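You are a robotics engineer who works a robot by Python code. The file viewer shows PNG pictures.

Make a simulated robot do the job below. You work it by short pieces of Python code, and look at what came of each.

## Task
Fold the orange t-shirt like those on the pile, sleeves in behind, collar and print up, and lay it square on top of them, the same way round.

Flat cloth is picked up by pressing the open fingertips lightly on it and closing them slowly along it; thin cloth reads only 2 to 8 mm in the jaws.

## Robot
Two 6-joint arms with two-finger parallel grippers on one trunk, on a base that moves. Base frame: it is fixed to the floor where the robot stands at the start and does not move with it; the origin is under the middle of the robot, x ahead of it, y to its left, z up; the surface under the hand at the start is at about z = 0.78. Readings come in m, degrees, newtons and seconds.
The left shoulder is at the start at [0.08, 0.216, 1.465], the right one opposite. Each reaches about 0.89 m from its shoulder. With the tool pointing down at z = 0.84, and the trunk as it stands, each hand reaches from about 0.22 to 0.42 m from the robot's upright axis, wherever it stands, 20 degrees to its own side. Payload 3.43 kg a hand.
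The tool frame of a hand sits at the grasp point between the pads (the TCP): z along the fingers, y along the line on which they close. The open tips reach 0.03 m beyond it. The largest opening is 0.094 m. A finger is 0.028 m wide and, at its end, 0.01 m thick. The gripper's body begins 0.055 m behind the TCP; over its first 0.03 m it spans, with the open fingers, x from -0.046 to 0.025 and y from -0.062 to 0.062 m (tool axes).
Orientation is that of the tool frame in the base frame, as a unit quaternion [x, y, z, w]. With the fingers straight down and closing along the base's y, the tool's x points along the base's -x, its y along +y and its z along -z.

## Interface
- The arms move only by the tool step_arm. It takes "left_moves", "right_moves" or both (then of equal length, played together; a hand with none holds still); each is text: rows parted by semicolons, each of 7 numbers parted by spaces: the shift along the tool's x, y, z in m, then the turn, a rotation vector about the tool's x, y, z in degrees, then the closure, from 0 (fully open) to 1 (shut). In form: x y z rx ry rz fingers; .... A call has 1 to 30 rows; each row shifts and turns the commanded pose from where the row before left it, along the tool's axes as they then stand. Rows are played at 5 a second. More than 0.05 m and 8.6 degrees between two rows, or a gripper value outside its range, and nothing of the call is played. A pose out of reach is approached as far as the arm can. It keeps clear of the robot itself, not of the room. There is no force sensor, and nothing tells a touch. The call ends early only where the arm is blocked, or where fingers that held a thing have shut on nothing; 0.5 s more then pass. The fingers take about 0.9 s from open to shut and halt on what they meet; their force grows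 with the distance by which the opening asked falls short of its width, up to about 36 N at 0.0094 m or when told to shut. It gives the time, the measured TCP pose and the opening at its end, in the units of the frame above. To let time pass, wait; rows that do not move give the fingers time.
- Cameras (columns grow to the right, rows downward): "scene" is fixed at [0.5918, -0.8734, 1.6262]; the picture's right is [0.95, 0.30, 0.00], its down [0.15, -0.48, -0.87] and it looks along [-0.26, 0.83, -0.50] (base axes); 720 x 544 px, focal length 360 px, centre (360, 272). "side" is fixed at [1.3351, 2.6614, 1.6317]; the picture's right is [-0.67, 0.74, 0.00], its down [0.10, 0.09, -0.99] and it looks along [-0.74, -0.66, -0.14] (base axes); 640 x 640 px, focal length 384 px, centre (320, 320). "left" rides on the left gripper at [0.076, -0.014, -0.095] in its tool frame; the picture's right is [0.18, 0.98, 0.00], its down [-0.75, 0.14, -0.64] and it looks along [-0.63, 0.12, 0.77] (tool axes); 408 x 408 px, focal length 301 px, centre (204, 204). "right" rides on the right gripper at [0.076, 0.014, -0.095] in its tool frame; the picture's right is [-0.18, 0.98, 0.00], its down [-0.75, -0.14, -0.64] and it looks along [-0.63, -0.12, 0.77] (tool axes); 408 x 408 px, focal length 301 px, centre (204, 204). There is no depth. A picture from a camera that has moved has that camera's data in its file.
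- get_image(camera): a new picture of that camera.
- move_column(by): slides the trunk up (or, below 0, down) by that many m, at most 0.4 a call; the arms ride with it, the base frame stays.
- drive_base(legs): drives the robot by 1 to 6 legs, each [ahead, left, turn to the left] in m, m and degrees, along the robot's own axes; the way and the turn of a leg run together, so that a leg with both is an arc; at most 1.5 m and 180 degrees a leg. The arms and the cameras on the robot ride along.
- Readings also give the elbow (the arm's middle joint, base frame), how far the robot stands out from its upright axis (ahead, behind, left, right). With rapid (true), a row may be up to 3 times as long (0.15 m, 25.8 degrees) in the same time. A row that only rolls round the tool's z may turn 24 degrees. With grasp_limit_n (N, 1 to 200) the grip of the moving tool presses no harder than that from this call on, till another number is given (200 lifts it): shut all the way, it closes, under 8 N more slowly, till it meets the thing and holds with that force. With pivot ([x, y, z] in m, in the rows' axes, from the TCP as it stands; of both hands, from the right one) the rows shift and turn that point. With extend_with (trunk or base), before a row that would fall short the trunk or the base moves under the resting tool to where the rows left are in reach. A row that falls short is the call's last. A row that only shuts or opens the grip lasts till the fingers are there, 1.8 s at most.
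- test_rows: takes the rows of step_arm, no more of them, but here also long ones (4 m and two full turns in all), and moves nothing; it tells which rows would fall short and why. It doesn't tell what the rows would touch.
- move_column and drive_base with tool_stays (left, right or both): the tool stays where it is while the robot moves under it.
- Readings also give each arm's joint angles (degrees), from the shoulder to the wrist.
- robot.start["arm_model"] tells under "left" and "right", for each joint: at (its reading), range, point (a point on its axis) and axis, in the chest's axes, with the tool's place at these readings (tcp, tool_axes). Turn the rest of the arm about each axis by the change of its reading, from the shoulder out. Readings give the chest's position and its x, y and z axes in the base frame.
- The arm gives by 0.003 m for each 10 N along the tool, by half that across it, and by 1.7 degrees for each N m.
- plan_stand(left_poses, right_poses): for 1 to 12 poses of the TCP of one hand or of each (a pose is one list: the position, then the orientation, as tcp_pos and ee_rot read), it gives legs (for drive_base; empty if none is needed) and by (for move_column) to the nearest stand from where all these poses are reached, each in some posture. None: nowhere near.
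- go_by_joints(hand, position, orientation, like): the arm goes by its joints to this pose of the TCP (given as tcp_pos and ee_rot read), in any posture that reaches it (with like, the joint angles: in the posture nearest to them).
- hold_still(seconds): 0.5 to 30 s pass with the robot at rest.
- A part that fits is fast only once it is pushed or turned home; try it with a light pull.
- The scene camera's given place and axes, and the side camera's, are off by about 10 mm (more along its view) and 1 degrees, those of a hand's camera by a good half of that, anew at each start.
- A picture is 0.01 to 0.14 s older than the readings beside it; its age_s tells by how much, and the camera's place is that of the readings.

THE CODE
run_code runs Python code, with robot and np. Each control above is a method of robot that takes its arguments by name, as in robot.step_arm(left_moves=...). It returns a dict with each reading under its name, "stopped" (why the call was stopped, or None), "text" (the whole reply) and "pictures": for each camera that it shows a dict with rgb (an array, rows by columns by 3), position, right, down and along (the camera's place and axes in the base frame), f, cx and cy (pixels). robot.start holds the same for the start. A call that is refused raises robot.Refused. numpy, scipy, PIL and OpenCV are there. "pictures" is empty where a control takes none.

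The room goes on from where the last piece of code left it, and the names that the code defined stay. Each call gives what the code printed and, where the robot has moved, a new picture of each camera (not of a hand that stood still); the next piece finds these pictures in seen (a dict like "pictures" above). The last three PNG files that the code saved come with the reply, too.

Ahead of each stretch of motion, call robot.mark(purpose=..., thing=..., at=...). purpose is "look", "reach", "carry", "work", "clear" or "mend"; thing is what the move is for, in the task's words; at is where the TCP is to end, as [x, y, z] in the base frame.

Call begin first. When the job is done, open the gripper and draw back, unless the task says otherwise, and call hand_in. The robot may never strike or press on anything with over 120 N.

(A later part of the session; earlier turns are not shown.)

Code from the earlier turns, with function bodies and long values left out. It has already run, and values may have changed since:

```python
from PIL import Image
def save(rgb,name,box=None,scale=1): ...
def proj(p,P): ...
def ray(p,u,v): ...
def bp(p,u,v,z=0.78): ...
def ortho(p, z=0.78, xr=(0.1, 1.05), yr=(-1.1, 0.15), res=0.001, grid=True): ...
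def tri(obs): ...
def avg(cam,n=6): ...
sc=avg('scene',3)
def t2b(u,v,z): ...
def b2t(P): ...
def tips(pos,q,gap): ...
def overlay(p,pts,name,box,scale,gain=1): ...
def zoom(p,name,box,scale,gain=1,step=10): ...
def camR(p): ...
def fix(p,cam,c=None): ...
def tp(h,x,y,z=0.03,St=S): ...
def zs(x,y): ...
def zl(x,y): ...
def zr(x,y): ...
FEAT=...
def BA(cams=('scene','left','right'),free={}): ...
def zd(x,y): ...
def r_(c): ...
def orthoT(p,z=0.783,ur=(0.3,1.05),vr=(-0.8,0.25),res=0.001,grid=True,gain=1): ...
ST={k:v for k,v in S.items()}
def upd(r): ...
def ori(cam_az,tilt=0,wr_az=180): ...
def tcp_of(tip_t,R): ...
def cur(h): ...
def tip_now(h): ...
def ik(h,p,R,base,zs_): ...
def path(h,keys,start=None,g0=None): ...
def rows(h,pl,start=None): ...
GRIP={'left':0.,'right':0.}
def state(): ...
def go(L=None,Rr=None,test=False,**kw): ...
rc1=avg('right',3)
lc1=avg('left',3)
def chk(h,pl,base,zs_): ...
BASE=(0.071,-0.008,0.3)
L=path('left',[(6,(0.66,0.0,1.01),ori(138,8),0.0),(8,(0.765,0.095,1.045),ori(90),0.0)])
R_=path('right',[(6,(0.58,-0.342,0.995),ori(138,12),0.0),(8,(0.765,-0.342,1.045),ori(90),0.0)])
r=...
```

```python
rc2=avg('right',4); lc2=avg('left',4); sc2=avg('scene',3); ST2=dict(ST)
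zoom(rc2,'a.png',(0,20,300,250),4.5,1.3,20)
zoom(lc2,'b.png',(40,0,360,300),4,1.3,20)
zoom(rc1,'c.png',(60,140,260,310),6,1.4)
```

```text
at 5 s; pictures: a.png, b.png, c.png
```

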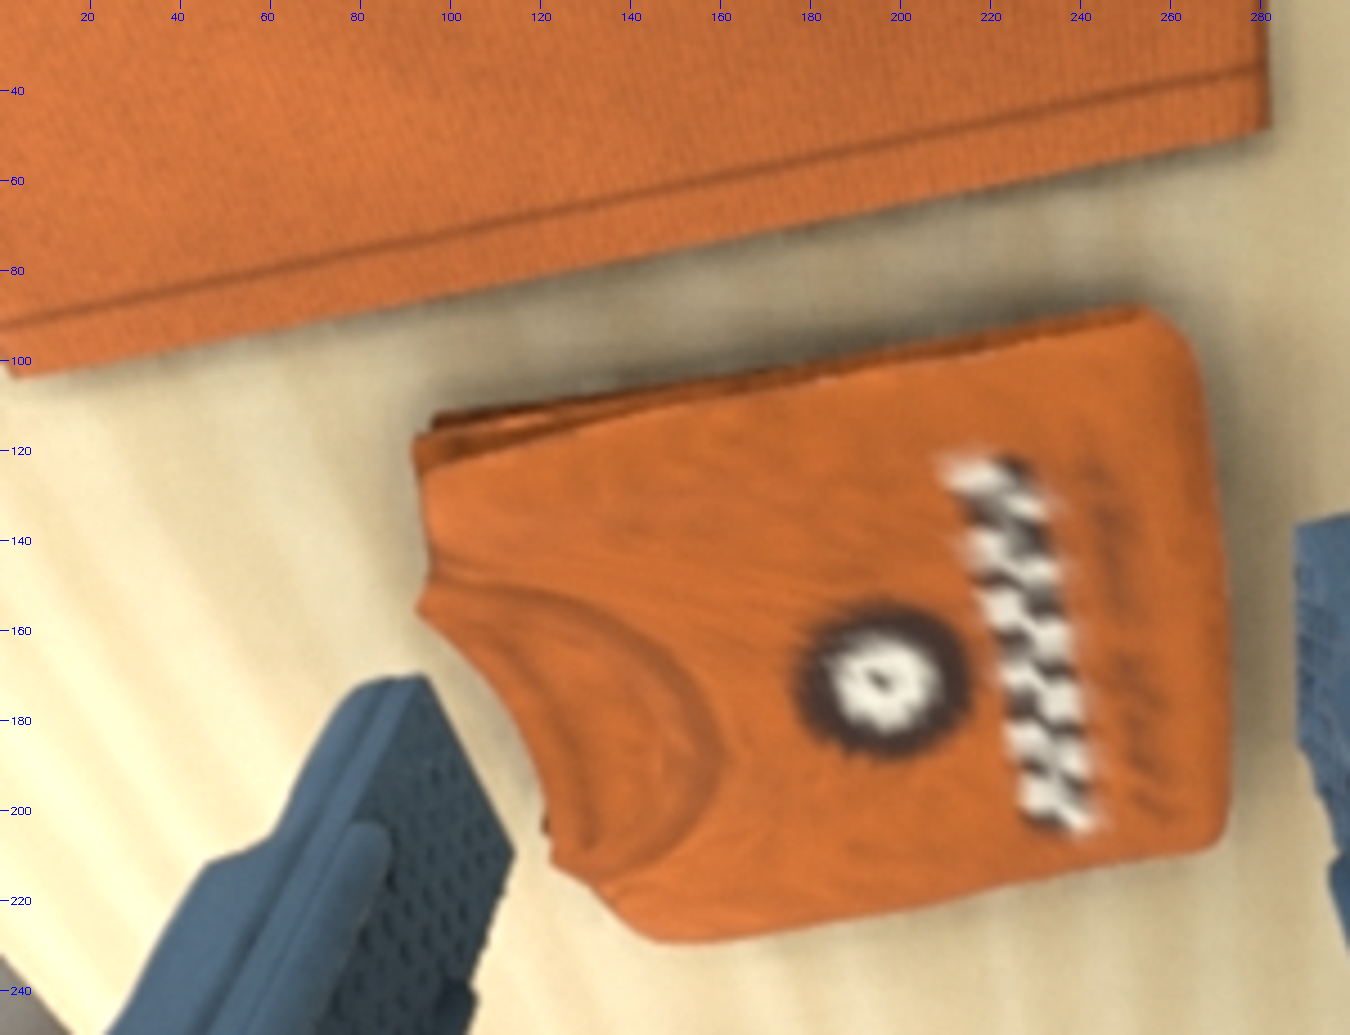

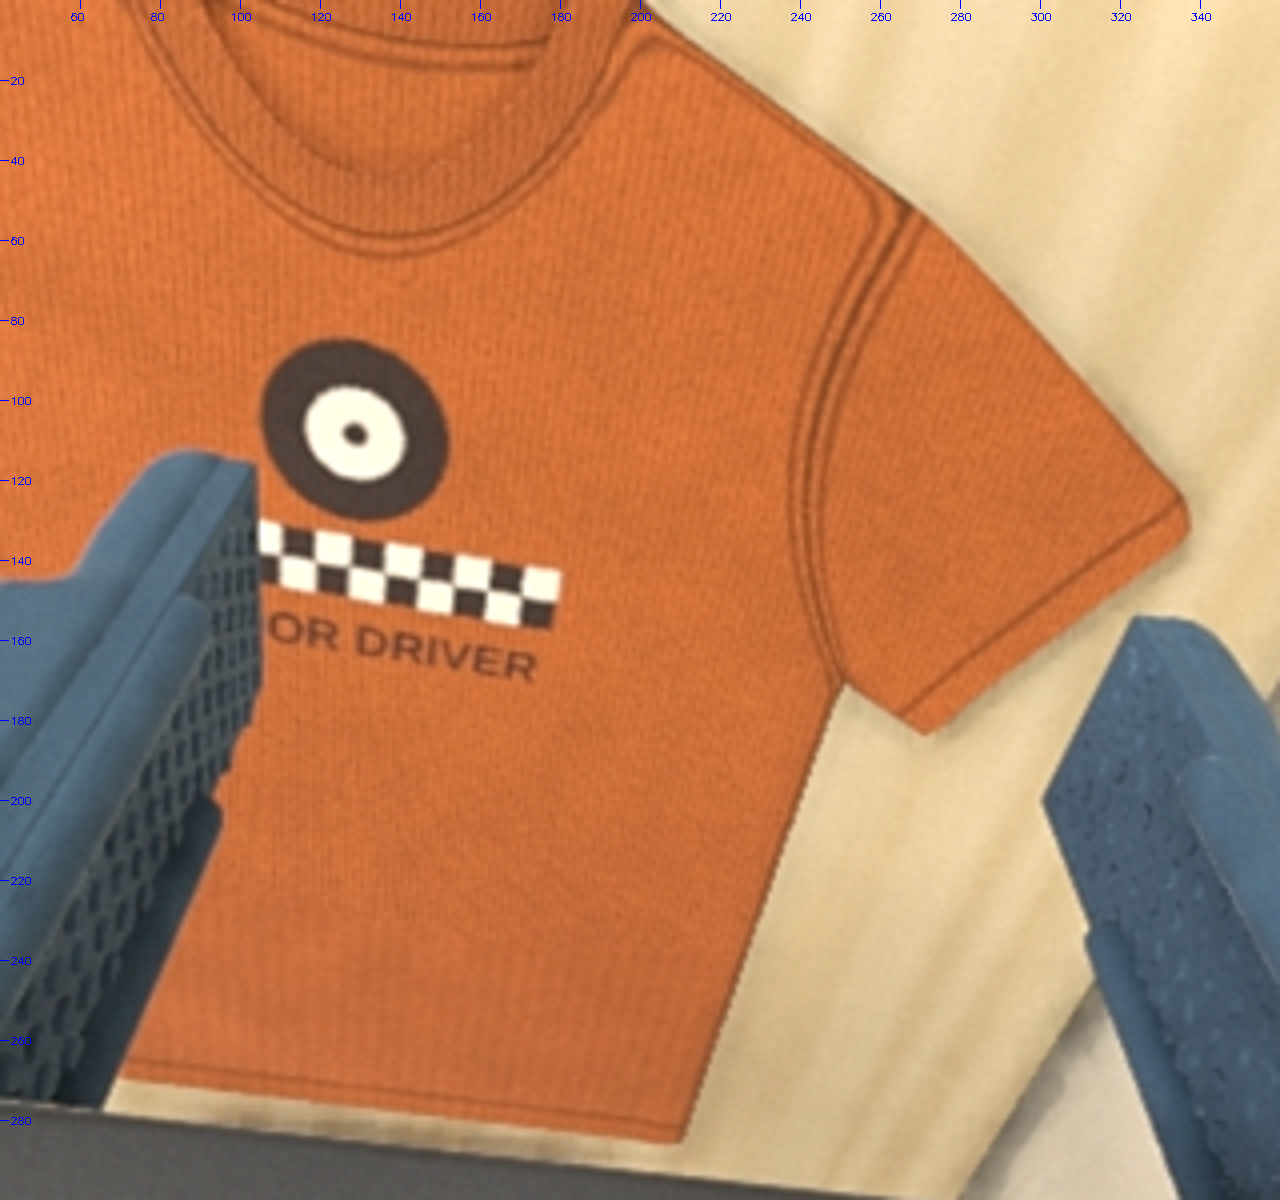

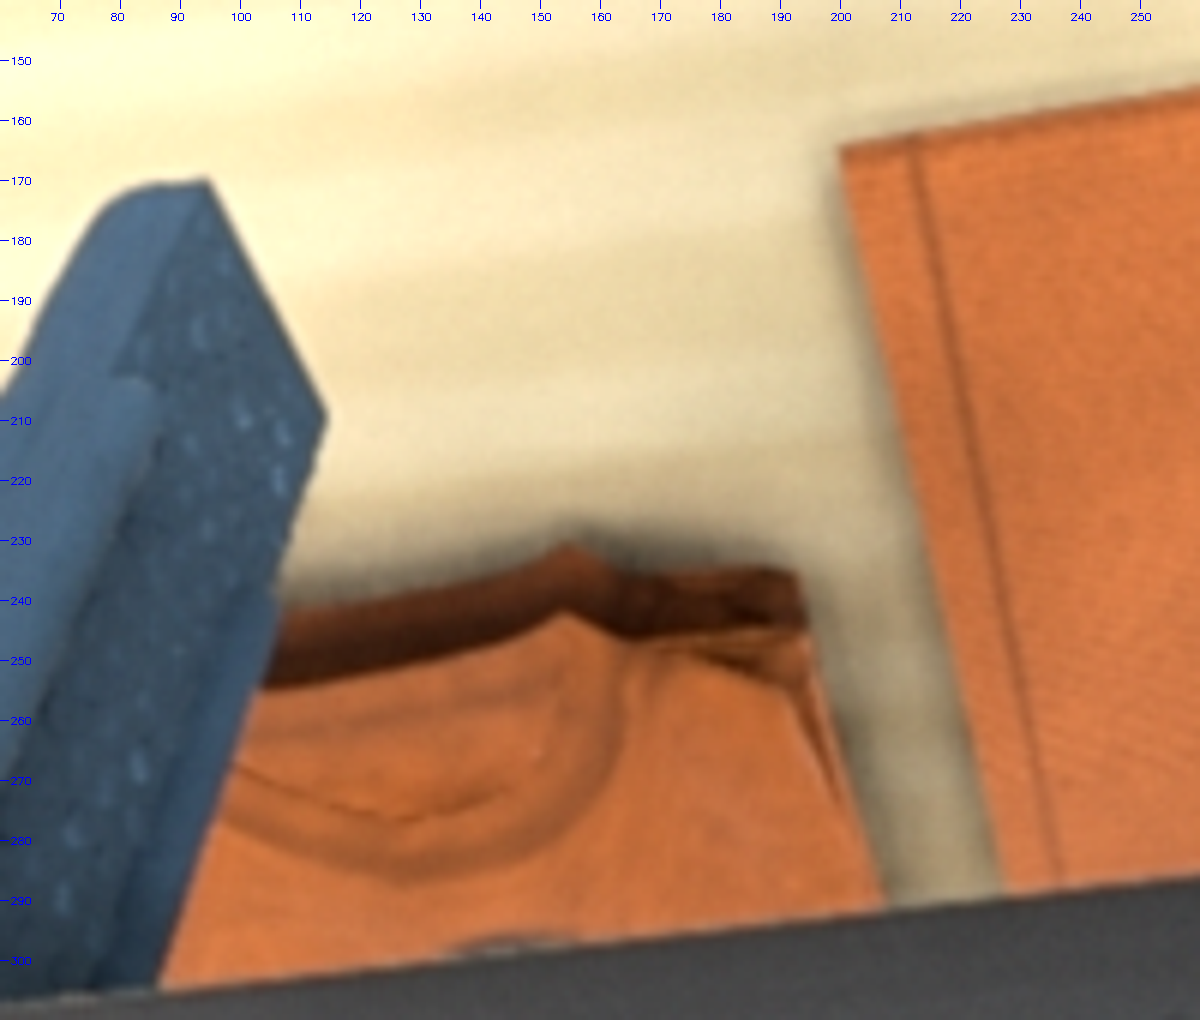

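```python
zoom(lc1,'a.png',(140,0,400,300),4,1.3,20)
overlay(fix(sc2,'scene'),np.vstack([tips(ST2[h+'_tcp_pos'],ST2[h+'_ee_rot'],0.094) for h in('left','right')]),'b.png',(360,290,560,544),4,1.3)
Image.fromarray(orthoT(fix(rc2,'right'),z=0.81,ur=(0.5,0.95),vr=(-0.7,-0.3),res=0.0005,gain=1.3)).save('c.png')
```

```text
at 5 s; pictures: a.png, b.png, c.png
```

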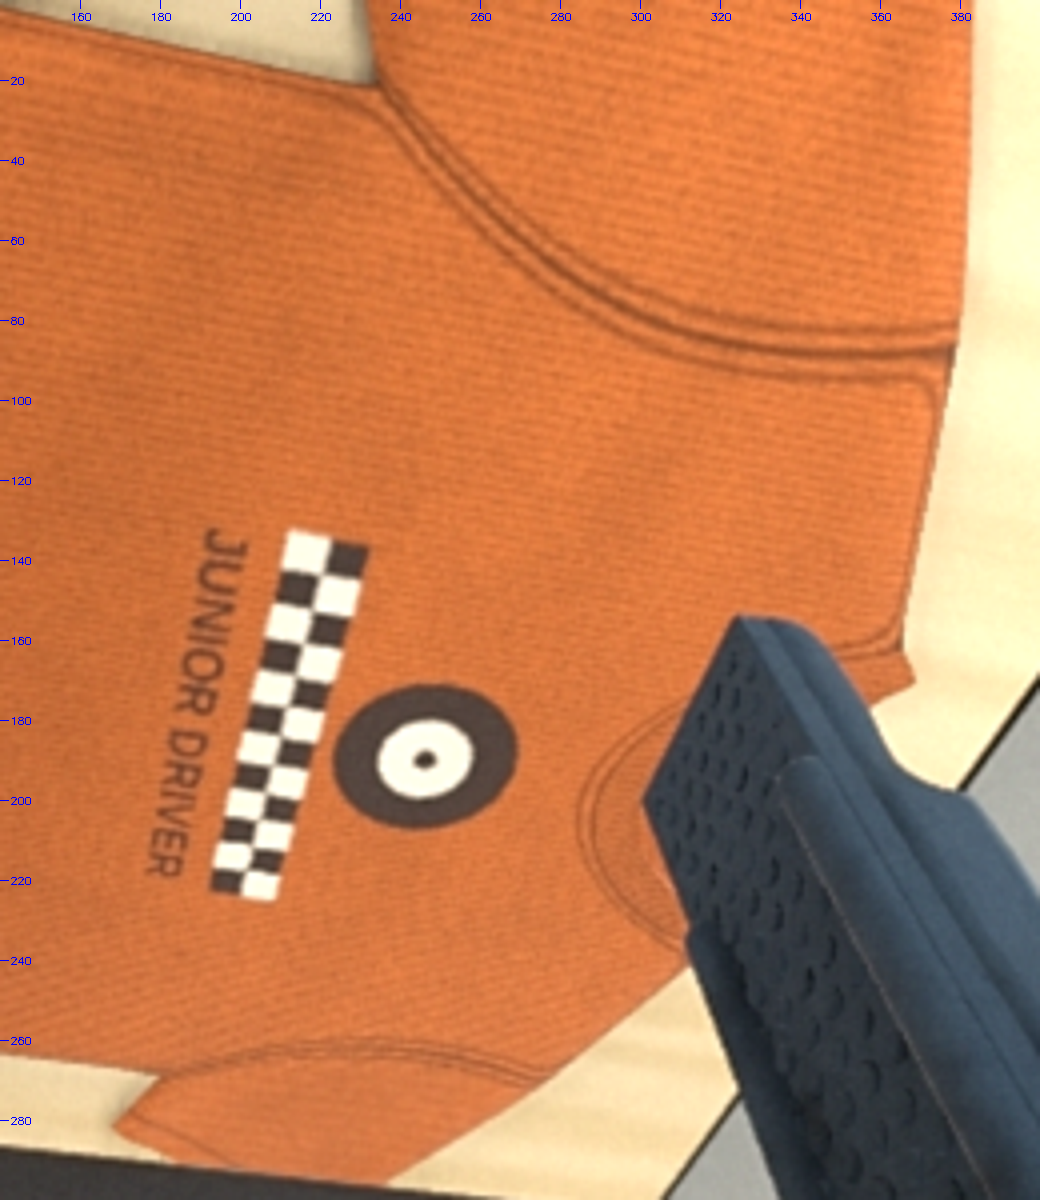

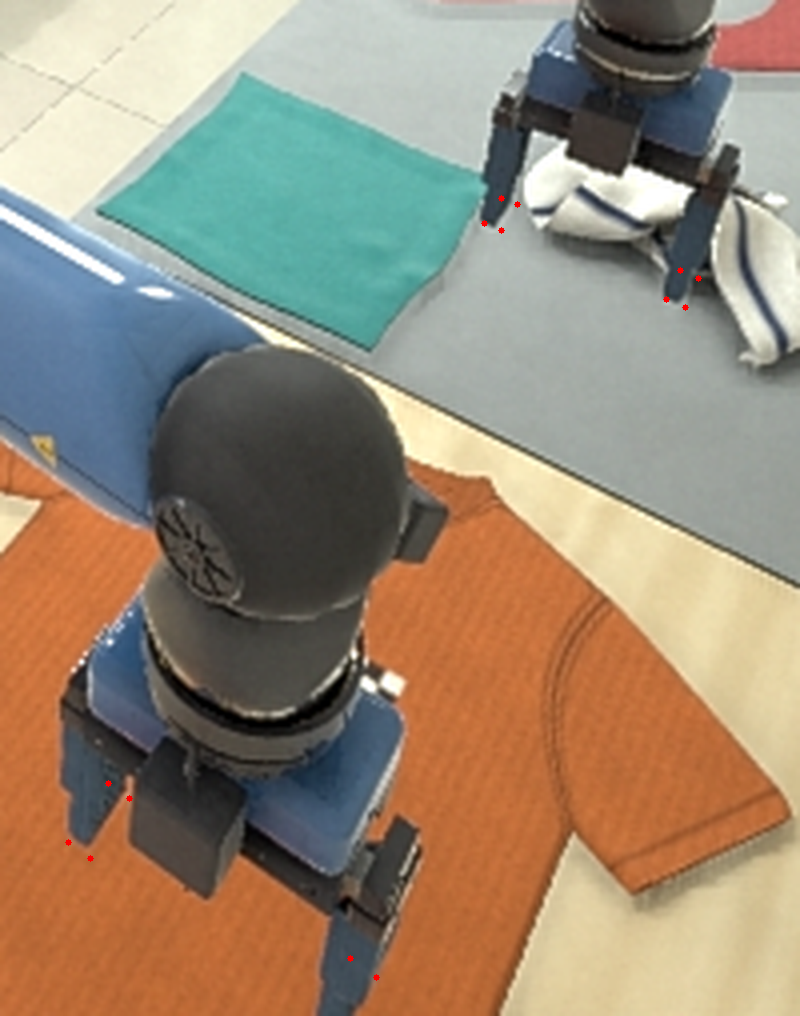

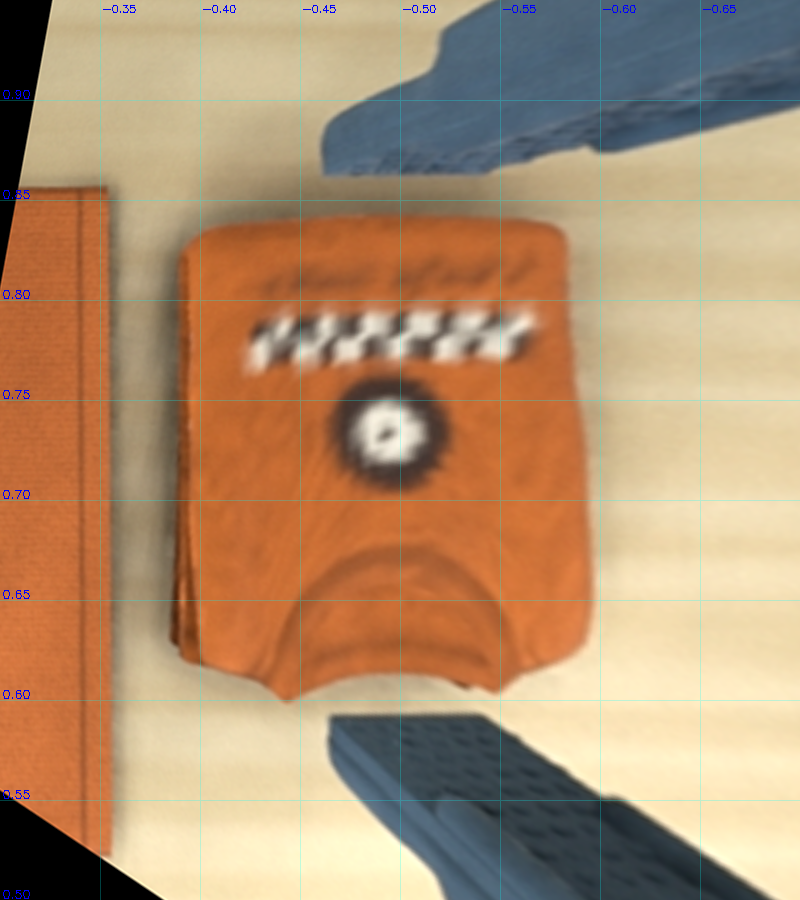

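```python
def a1(x,y): return (140+x/4,y/4)
def b2(x,y): return (40+x/4,y/4)
def r2(x,y): return (x/4.5,20+y/4.5)
def r1(x,y): return (60+x/6,140+y/6)
FEAT['wheel']+=[(lc1,'left',a1(425,759.5)),(lc2,'left',b2(355,433.5))]
FEAT['chkW']+=[(lc1,'left',a1(289,528))]
FEAT['chkB']+=[(lc1,'left',a1(370,547))]
FEAT['colN']+=[(lc1,'left',a1(917,682))]
FEAT['shN']+=[(lc1,'left',a1(954,346))]
FEAT['shF']+=[(lc1,'left',a1(541,1082)),(lc2,'left',b2(911,204))]
FEAT['hemN']+=[(rc1,'right',r1(838,147))]
FEAT['chkW2']=[(sc,'scene',zs(670,782)),(lc1,'left',a1(275,901)),(lc2,'left',b2(561,571))]
FEAT['chkB2']=[(sc,'scene',zs(645,827)),(lc1,'left',a1(209,892)),(lc2,'left',b2(552,630))]
FEAT['pitF']=[(sc,'scene',zs(920,1007)),(lc1,'left',a1(161,1073)),(lc2,'left',b2(845,682))]
FEAT['pitN']=[(sc,'scene',zs(127,511)),(lc1,'left',a1(377,86))]
FEAT['slF2']=[(sc,'scene',zs(1012,1103)),(lc1,'left',a1(110,1127)),(lc2,'left',b2(925,737))]
FEAT['hemF']=[(lc2,'left',b2(683,1143)),(rc2,'right',r2(1271,127))]
free={'pcolL':[(rc2,'right',r2(415,608)),(rc1,'right',r1(566,611))]}
F,s=BA(free=free)
print(np.round(s.fun,1))
```

```text
scene [-0.0022  0.0073 -0.0165] [-0.0573  1.4989  1.0014]
left [-0.0055 -0.0012  0.0107] [0.2895 0.1322 0.1003]
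right [ 0.0056 -0.0075 -0.0068] [ 0.0247 -0.0221  0.1239]
z 0.7806454705968645 0.0011183586604416888 rms 0.7345491243590729 max 2.6858622884317236
wheel [ 0.6324 -0.2467  0.7806] [ 0.6788 -0.0049  0.7806]
chkW [ 0.5434 -0.2774  0.7806] [ 0.6066 -0.0653  0.7806]
chkB [ 0.5533 -0.2556  0.7806] [ 0.608  -0.0414  0.7806]
colN [ 0.6297 -0.0921  0.7806] [0.6211 0.1386 0.7806]
colF [ 0.7371 -0.1332  0.7806] [0.7361 0.1385 0.7806]
shN [ 0.5233 -0.1002  0.7806] [0.5247 0.0931 0.7806]
shF [ 0.8123 -0.2121  0.7806] [0.8345 0.0917 0.7806]
slN2 [ 0.4    -0.2413  0.7806] [ 0.4597 -0.0827  0.7806]
hemN [ 0.3361 -0.5136  0.7806] [ 0.4972 -0.3599  0.7806]
teal1 [0.4088 0.0646 0.7806] [0.3589 0.2062 0.7806]
teal2 [ 0.6512 -0.0356  0.7806] [0.621  0.1991 0.7806]
chkW2 [ 0.6875 -0.3066  0.7806] [ 0.7516 -0.0412  0.7806]
chkB2 [ 0.6787 -0.3292  0.7806] [ 0.7515 -0.0654  0.7806]
pitF [ 0.7814 -0.371   0.7806] [ 0.8623 -0.0679  0.7806]
pitN [ 0.439  -0.241   0.7806] [ 0.4961 -0.0685  0.7806]
slF2 [ 0.8105 -0.3995  0.7806] [ 0.8997 -0.0841  0.7806]
hemF [ 0.6764 -0.6438  0.7806] [ 0.8616 -0.3602  0.7806]
pcolL [ 0.3973 -0.6255  0.8036] [ 0.5943 -0.4426  0.8036]
[-0.2 -0.3  0.9 -2.1 -0.1  1.9  1.3 -1.4 -0.3  2.7  0.6  0.3  0.2  1.4
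 -1.9 -1.7  0.  -0.   0.2  0.4 -0.6  0.9  1.4 -0.4 -0.2 -0.3 -0.   0.4
 -0.5  0.3  1.8 -0.4 -0.9 -1.1  1.   0.  -1.5  0.1 -1.1  0.  -0.6 -0.1
 -0.5 -0.8  0.5  0.2  0.5  0.2  0.4 -0.9  0.3  0.3 -0.6 -0.  -0.5  0.5
  1.3  0.3  0.3 -0.3 -0.5  0.9 -0.1  0.2  0.7 -0.1  0.5 -0.  -0.3  0.5
 -0.2  0.2 -0.3 -0.2 -0.   0.  -0.1 -0.3 -1.2 -0.7  0.7 -1.  -0.4 -1.5
  0.6  0.8 -0.6  0.1  0.3  0.1  0.1  1.2  0.3  1.2  0.3 -0.2  2.6  0.2
  0.2  0.  -0.2  0.6 -0.1 -0.4 -0.4  0.2  0.2  0.6 -0.4 -0.1 -0.2  0.2
 -1.  -0.4 -0.1 -0.1  0.1 -0.2 -0.4  0.3 -0.4  0.1  0.3 -0.1 -0.5  0.1
 -0.4 -0.  -0.9 -0.4  2.  -0.1  0.4 -0.8  0.8  0.4  0.2 -0.8  1.1  0.3
  0.3  0.2 -1.2  0.1 -0.3 -0.   0.1 -0.1 -0.3 -0.3  0.1]
at 5 s; pictures: none, as the robot has not moved
```

```python
robot.mark(purpose='reach',thing='orange t-shirt',at=list(t2b(0.778,-0.343,0.81)))
r=upd(robot.move_column(by=-0.24)); state()
```

```text
left tip [0.7657 0.0932 0.8052] z [-0.  0. -1.] x [0. 1. 0.] gap 0.0939 [-10.6, 51.1, 0.0, 48.2, -0.1, -99.4, -79.6] elbow [0.452 0.15  1.026]
right tip [ 0.7663 -0.3436  0.8049] z [-0.  0. -1.] x [-0.  1.  0.] gap 0.0939 [11.1, 51.1, 0.0, 48.1, 0.0, -99.4, 78.9] elbow [ 0.453 -0.284  1.026]
base [ 0.0757 -0.0125] 0.1999999999999993 chest [0.064, -0.0358, 1.2244] out [0.76, 0.41, 0.36, 0.38] stopped None t 8.6
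at 9 s; pictures: scene, right, left, side
```

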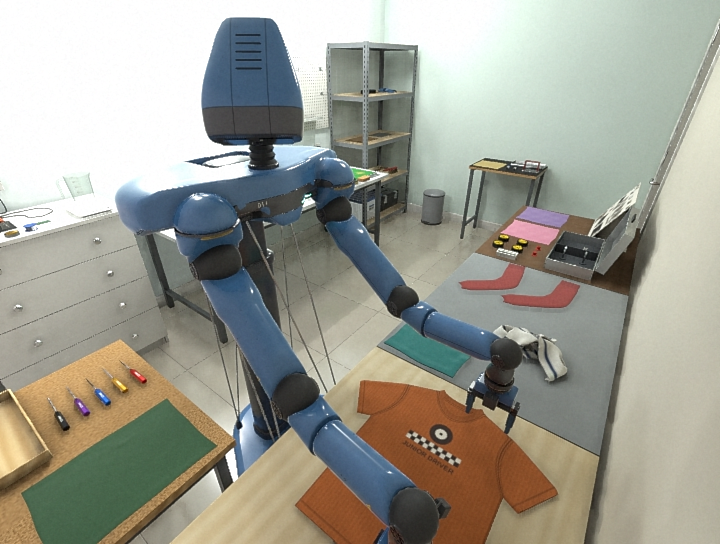

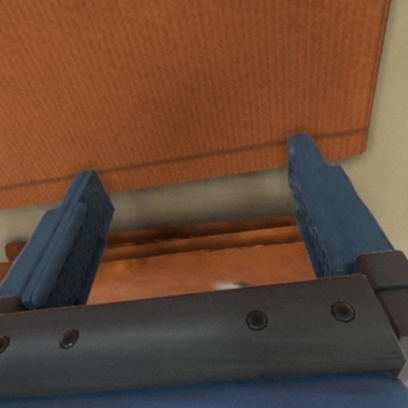

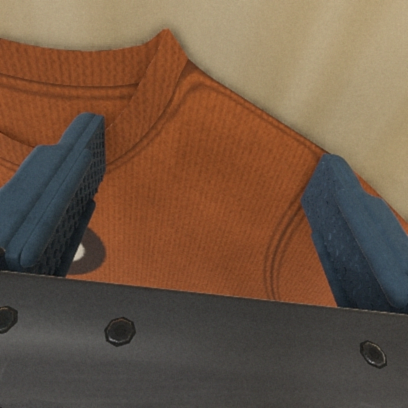

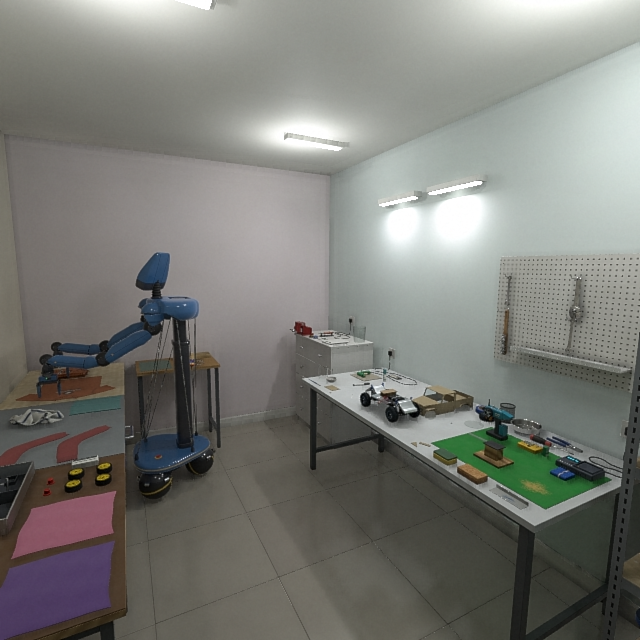

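```python
rc3=avg('right',3); lc3=avg('left',3); ST3=dict(ST)
print(proj(fix(lc3,'left'),F['colF'])[0],proj(fix(rc3,'right'),F['hemF'])[0])
FEAT['colF'].append((lc3,'left',(168,28.5))); FEAT['hemF'].append((rc3,'right',(366,151.5)))
F,s=BA(free=free)
zoom(rc3,'a.png',(0,100,408,320),3.2,1.6,20)
Image.fromarray(orthoT(fix(lc3,'left'),z=0.781,ur=(0.68,0.9),vr=(-0.02,0.2),res=0.0003,gain=1.3)).save('b.png')
Image.fromarray(orthoT(fix(rc3,'right'),z=0.781,ur=(0.68,0.9),vr=(-0.45,-0.23),res=0.0003,gain=1.3)).save('c.png')
```

```text
[167.756   26.4345] [364.492 151.815]
scene [-0.0022  0.0069 -0.0163] [-0.0727  1.5036  1.0179]
left [-0.0055 -0.0012  0.0107] [0.2809 0.1345 0.0984]
right [ 0.0054 -0.0074 -0.0066] [0.0532 0.0174 0.1838]
z 0.7807302700033525 0.0008784494382766414 rms 0.7284696102260253 max 2.6676204634234932
wheel [ 0.6324 -0.2467  0.7807] [ 0.6788 -0.0049  0.7807]
chkW [ 0.5434 -0.2774  0.7807] [ 0.6066 -0.0653  0.7807]
chkB [ 0.5532 -0.2556  0.7807] [ 0.608  -0.0414  0.7807]
colN [ 0.6296 -0.0921  0.7807] [0.6211 0.1386 0.7807]
colF [ 0.737  -0.1339  0.7807] [0.7363 0.1379 0.7807]
shN [ 0.5233 -0.1002  0.7807] [0.5246 0.0931 0.7807]
shF [ 0.8123 -0.2121  0.7807] [0.8345 0.0916 0.7807]
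slN2 [ 0.4    -0.2412  0.7807] [ 0.4597 -0.0826  0.7807]
hemN [ 0.3359 -0.5133  0.7807] [ 0.497  -0.3597  0.7807]
teal1 [0.4088 0.0645 0.7807] [0.3588 0.2061 0.7807]
teal2 [ 0.6512 -0.0356  0.7807] [0.621  0.1991 0.7807]
chkW2 [ 0.6874 -0.3066  0.7807] [ 0.7516 -0.0412  0.7807]
chkB2 [ 0.6787 -0.3292  0.7807] [ 0.7515 -0.0654  0.7807]
pitF [ 0.7813 -0.371   0.7807] [ 0.8623 -0.0678  0.7807]
pitN [ 0.439  -0.241   0.7807] [ 0.496  -0.0685  0.7807]
slF2 [ 0.8105 -0.3995  0.7807] [ 0.8997 -0.0841  0.7807]
hemF [ 0.677  -0.644   0.7807] [ 0.8622 -0.3601  0.7807]
pcolL [ 0.3975 -0.6255  0.8032] [ 0.5944 -0.4426  0.8032]
at 9 s; pictures: a.png, b.png, c.png
```

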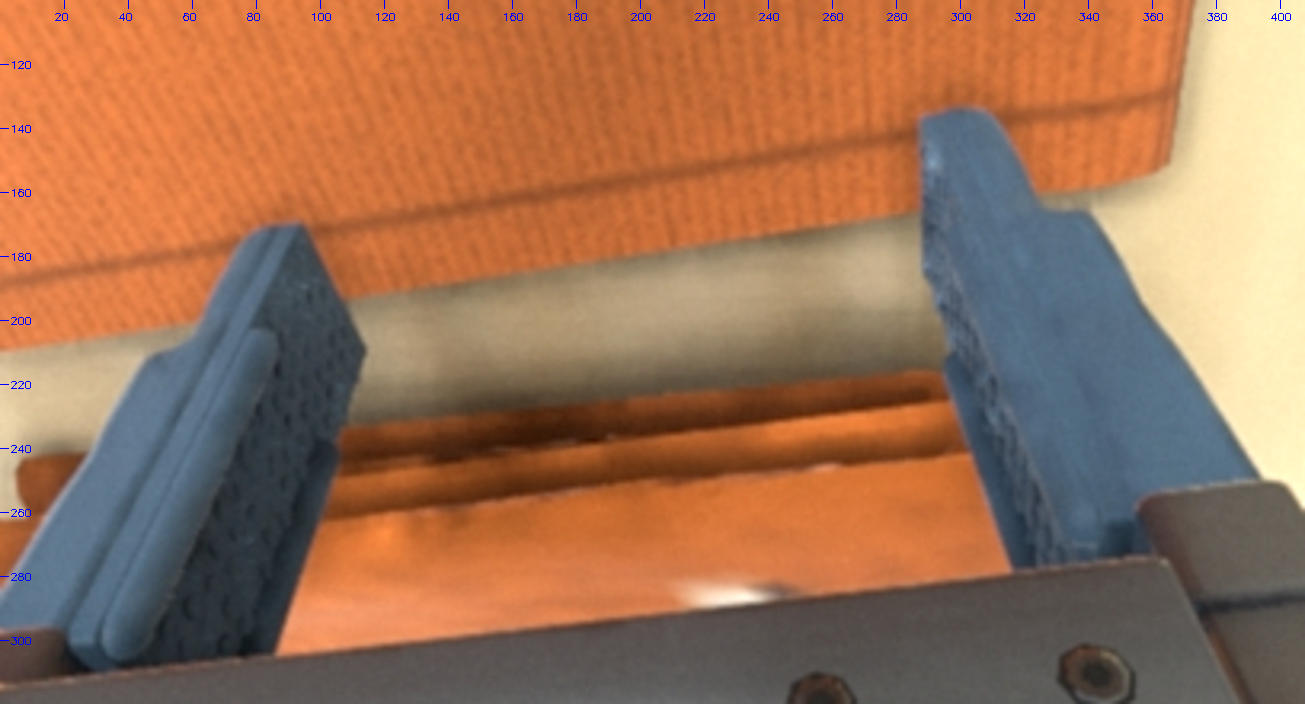

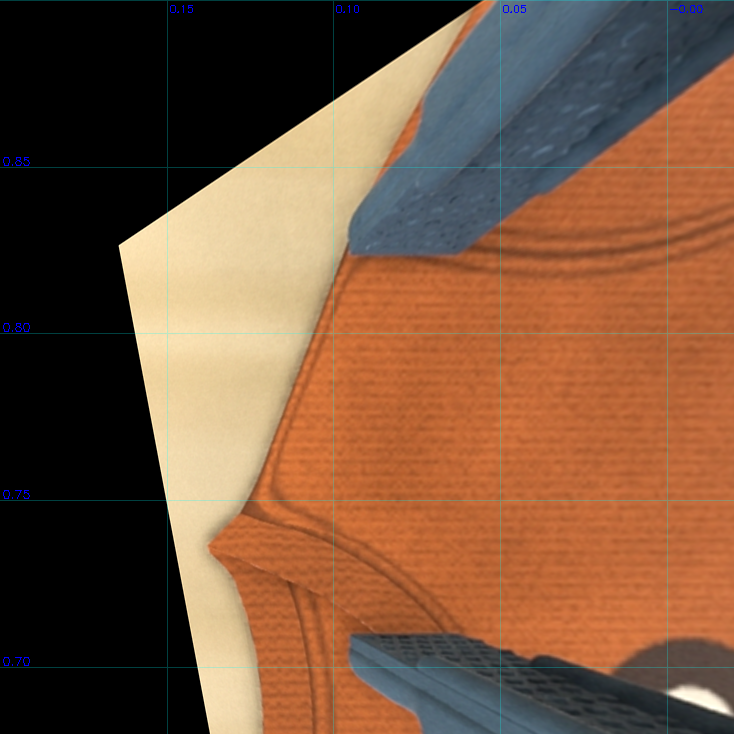

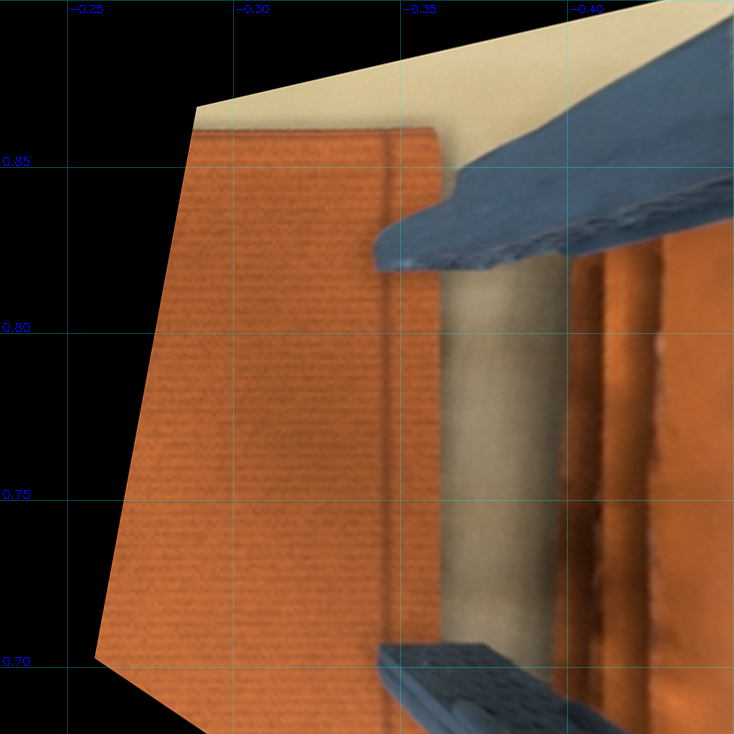

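```python
L=path('left',[(4,(0.778,0.097,0.788),ori(90),0.47),(4,(0.778,0.097,0.7775),ori(90),0.47)])
R_=path('right',[(4,(0.778,-0.343,0.788),ori(90),0.47),(4,(0.778,-0.343,0.7775),ori(90),0.47)])
robot.mark(purpose='reach',thing='orange t-shirt',at=list(R_[-1][0]))
r=go(L,R_)
```

```text
left 8 rows, max step 0.0069 m 0.0 deg
right 8 rows, max step 0.0065 m 0.1 deg
left tip [0.7782 0.0972 0.7822] z [ 0.   -0.01 -1.  ] x [ 0.    1.   -0.01] gap 0.0501 [-9.9, 55.2, 0.0, 35.7, 0.3, -90.8, -80.3] elbow [0.465 0.152 1.048]
right tip [ 0.778  -0.3429  0.7816] z [ 0. -0. -1.] x [ 0.01  1.   -0.  ] gap 0.0495 [10.9, 54.8, 0.0, 36.3, 0.0, -90.9, 79.7] elbow [ 0.465 -0.285  1.046]
base [ 0.0757 -0.0125] 0.1999999999999993 chest [0.0623, -0.0347, 1.2247] out [0.75, 0.41, 0.36, 0.38] stopped None t 10.4
at 10 s; pictures: scene, right, left, side
```

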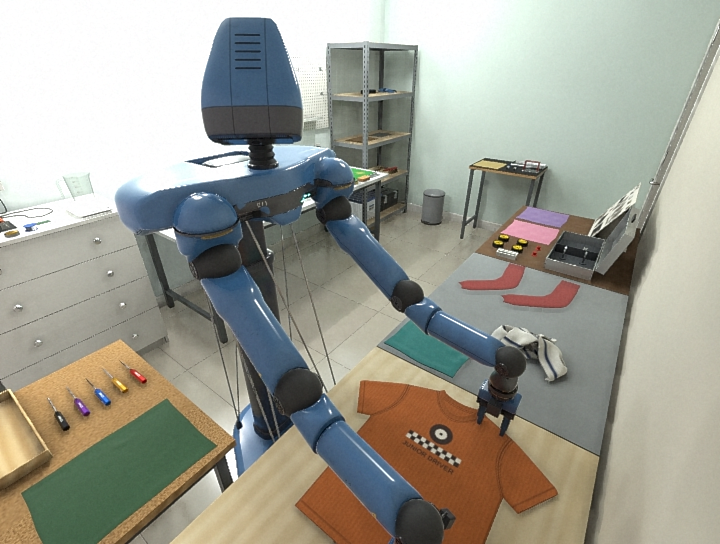

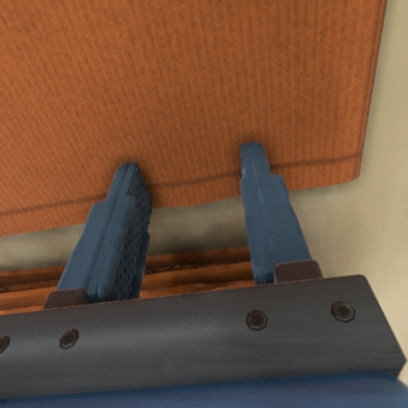

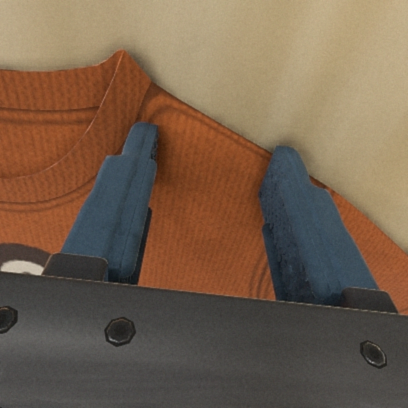

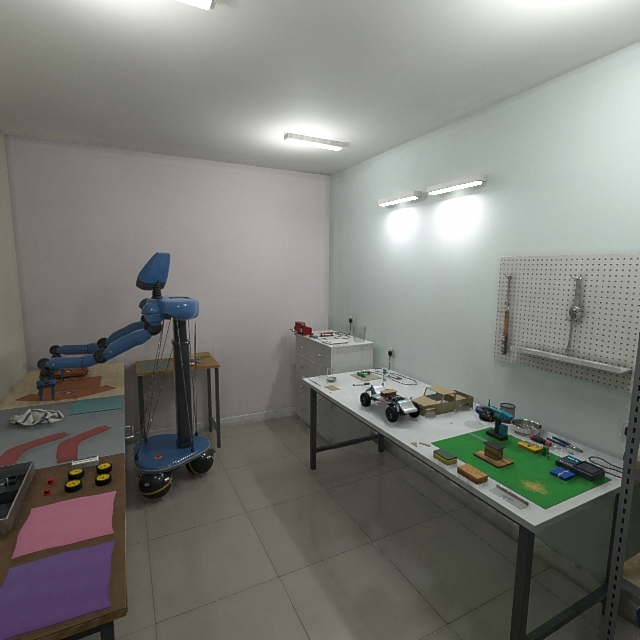

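```python
CMD={'left':L[-1][:2],'right':R_[-1][:2]}
def go(L=None,Rr=None,test=False,cmd=False,**kw):
    a={}
    if L is not None: a['left_moves']=rows('left',L,CMD['left'] if cmd else None)
    if Rr is not None: a['right_moves']=rows('right',Rr,CMD['right'] if cmd else None)
    if test: r=robot.test_rows(**a); print(r['text'][:1500]); return r
    r=upd(robot.step_arm(**a,**kw))
    if L is not None: GRIP['left']=L[-1][2]; CMD['left']=L[-1][:2]
    if Rr is not None: GRIP['right']=Rr[-1][2]; CMD['right']=Rr[-1][:2]
    state(); return r
L=path('left',[(8,(0.778,0.097,0.779),ori(90),1.0),(2,(0.778,0.097,0.7795),ori(90),1.0)],start=CMD['left'])
R_=path('right',[(8,(0.778,-0.343,0.7785),ori(90),1.0),(2,(0.778,-0.343,0.779),ori(90),1.0)],start=CMD['right'])
robot.mark(purpose='reach',thing='orange t-shirt',at=list(R_[-1][0]))
r=go(L,R_,cmd=True)
```

```text
left 10 rows, max step 0.0003 m 0.0 deg
right 10 rows, max step 0.0003 m 0.0 deg
left tip [0.7782 0.0969 0.7824] z [ 0. -0. -1.] x [ 0.  1. -0.] gap 0.0036 [-10.0, 54.9, 0.0, 36.4, 0.1, -91.1, -80.2] elbow [0.464 0.152 1.047]
right tip [ 0.7786 -0.3429  0.7817] z [ 0.01  0.   -1.  ] x [0. 1. 0.] gap 0.0072 [10.9, 54.8, 0.0, 36.4, 0.2, -90.9, 79.3] elbow [ 0.465 -0.285  1.046]
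base [ 0.0757 -0.0125] 0.1999999999999993 chest [0.0626, -0.0349, 1.2244] out [0.75, 0.41, 0.36, 0.38] stopped None t 20.1
at 20 s; pictures: scene, right, left, side
```

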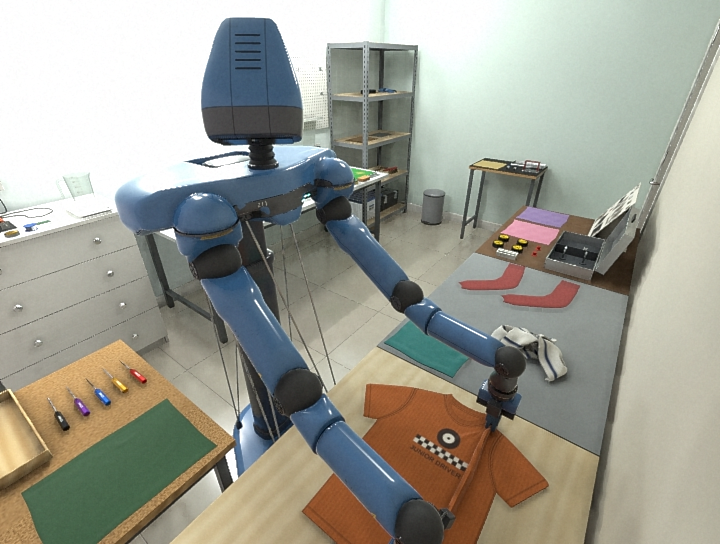

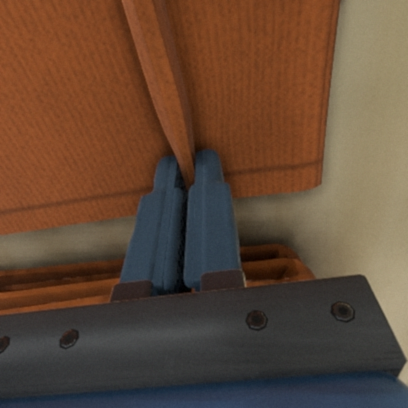

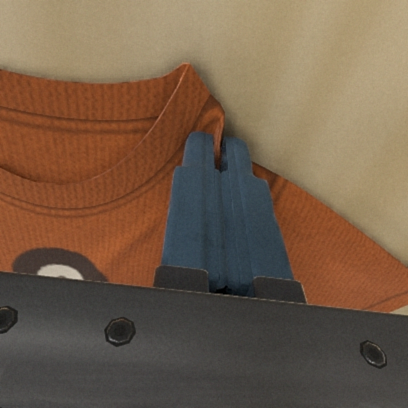

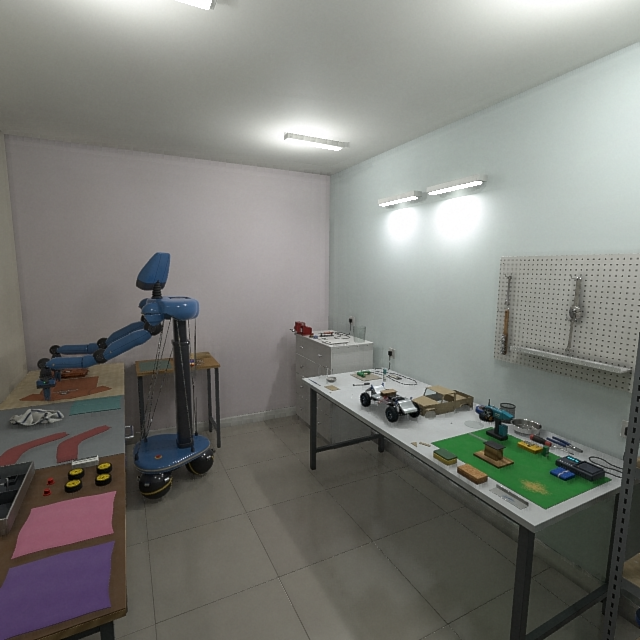

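```python
BASE=(0.0757,-0.0125,0.2); ZS=1.2245
def two(keys,vl,vr):
    return ([(n,(u,vl+dv,z),ori(90,t),g) for n,u,dv,z,t,g in keys],[(n,(u,vr+dv,z),ori(90,t),g) for n,u,dv,z,t,g in keys])
kl,kr=two([(3,0.778,0.0,0.81,2,1),(6,0.79,0.012,0.96,22,1),(6,0.83,0.022,1.12,42,1),(4,0.865,0.025,1.17,48,1)],0.097,-0.343)
L=path('left',kl,start=CMD['left']); R_=path('right',kr,start=CMD['right'])
chk('left',L,BASE,ZS);chk('right',R_,BASE,ZS)
r=go(L,R_,test=True,cmd=True)
if 'short' not in r['text']:
    robot.mark(purpose='work',thing='orange t-shirt',at=list(R_[-1][0]))
    r=go(L,R_,cmd=True)
```

```text
left D 0.529 0.661 wp max 102 elbow zmin 0.998
right D 0.529 0.661 wp max 102 elbow zmin 0.998
left 19 rows, max step 0.0295 m 3.3 deg
right 19 rows, max step 0.0295 m 3.3 deg
every row is in reach
left 19 rows, max step 0.0295 m 3.3 deg
right 19 rows, max step 0.0295 m 3.3 deg
left tip [0.8647 0.1231 1.1696] z [ 0.74  0.01 -0.67] x [-0.  1.  0.] gap 0.0036 [-9.1, 61.5, 0.0, 84.6, -6.9, -98.3, -85.1] elbow [0.484 0.154 1.084]
right tip [ 0.8643 -0.3187  1.169 ] z [ 0.74  0.   -0.67] x [0. 1. 0.] gap 0.0033 [10.1, 61.4, 0.0, 84.8, 7.5, -98.4, 84.6] elbow [ 0.484 -0.284  1.083]
base [ 0.0757 -0.0125] 0.1999999999999993 chest [0.0645, -0.036, 1.2244] out [0.8, 0.41, 0.36, 0.37] stopped None t 25.1
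at 25 s; pictures: scene, right, left, side
```

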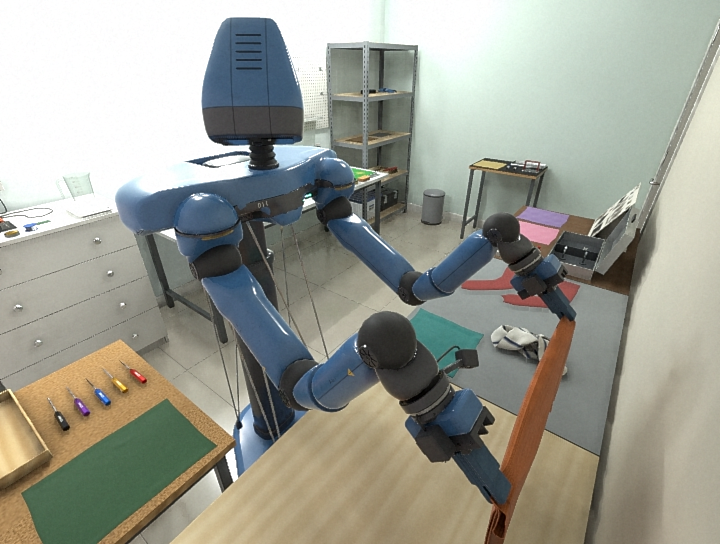

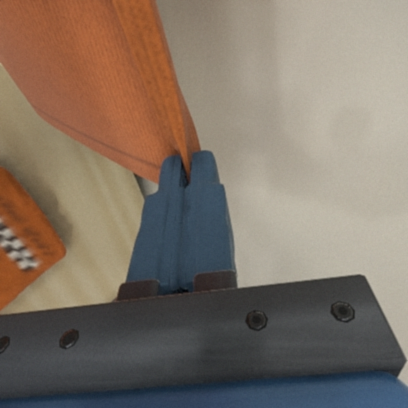

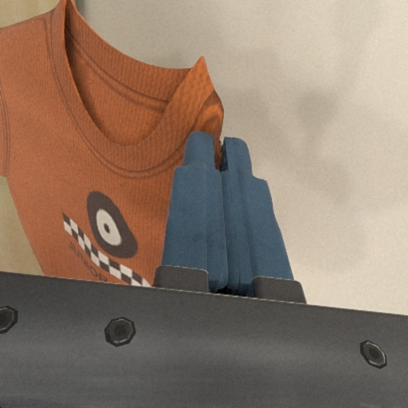

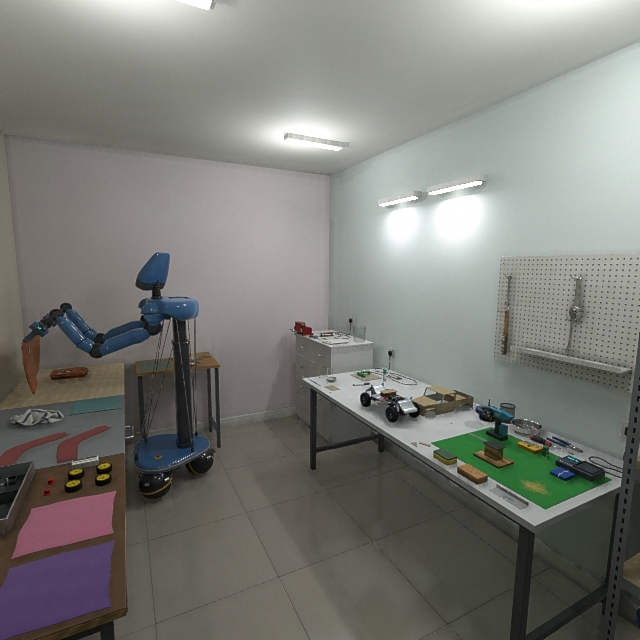

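```python
sd4=avg('side',3); lc4=avg('left',2); sc4=avg('scene',2)
zoom(sd4,'a.png',(0,300,110,420),9,2.2)
zoom(lc4,'b.png',(0,0,260,290),4,1.4,20)
zoom(sc4,'c.png',(440,290,620,544),4.5,1.4,20)
```

```text
at 26 s; pictures: a.png, b.png, c.png
```

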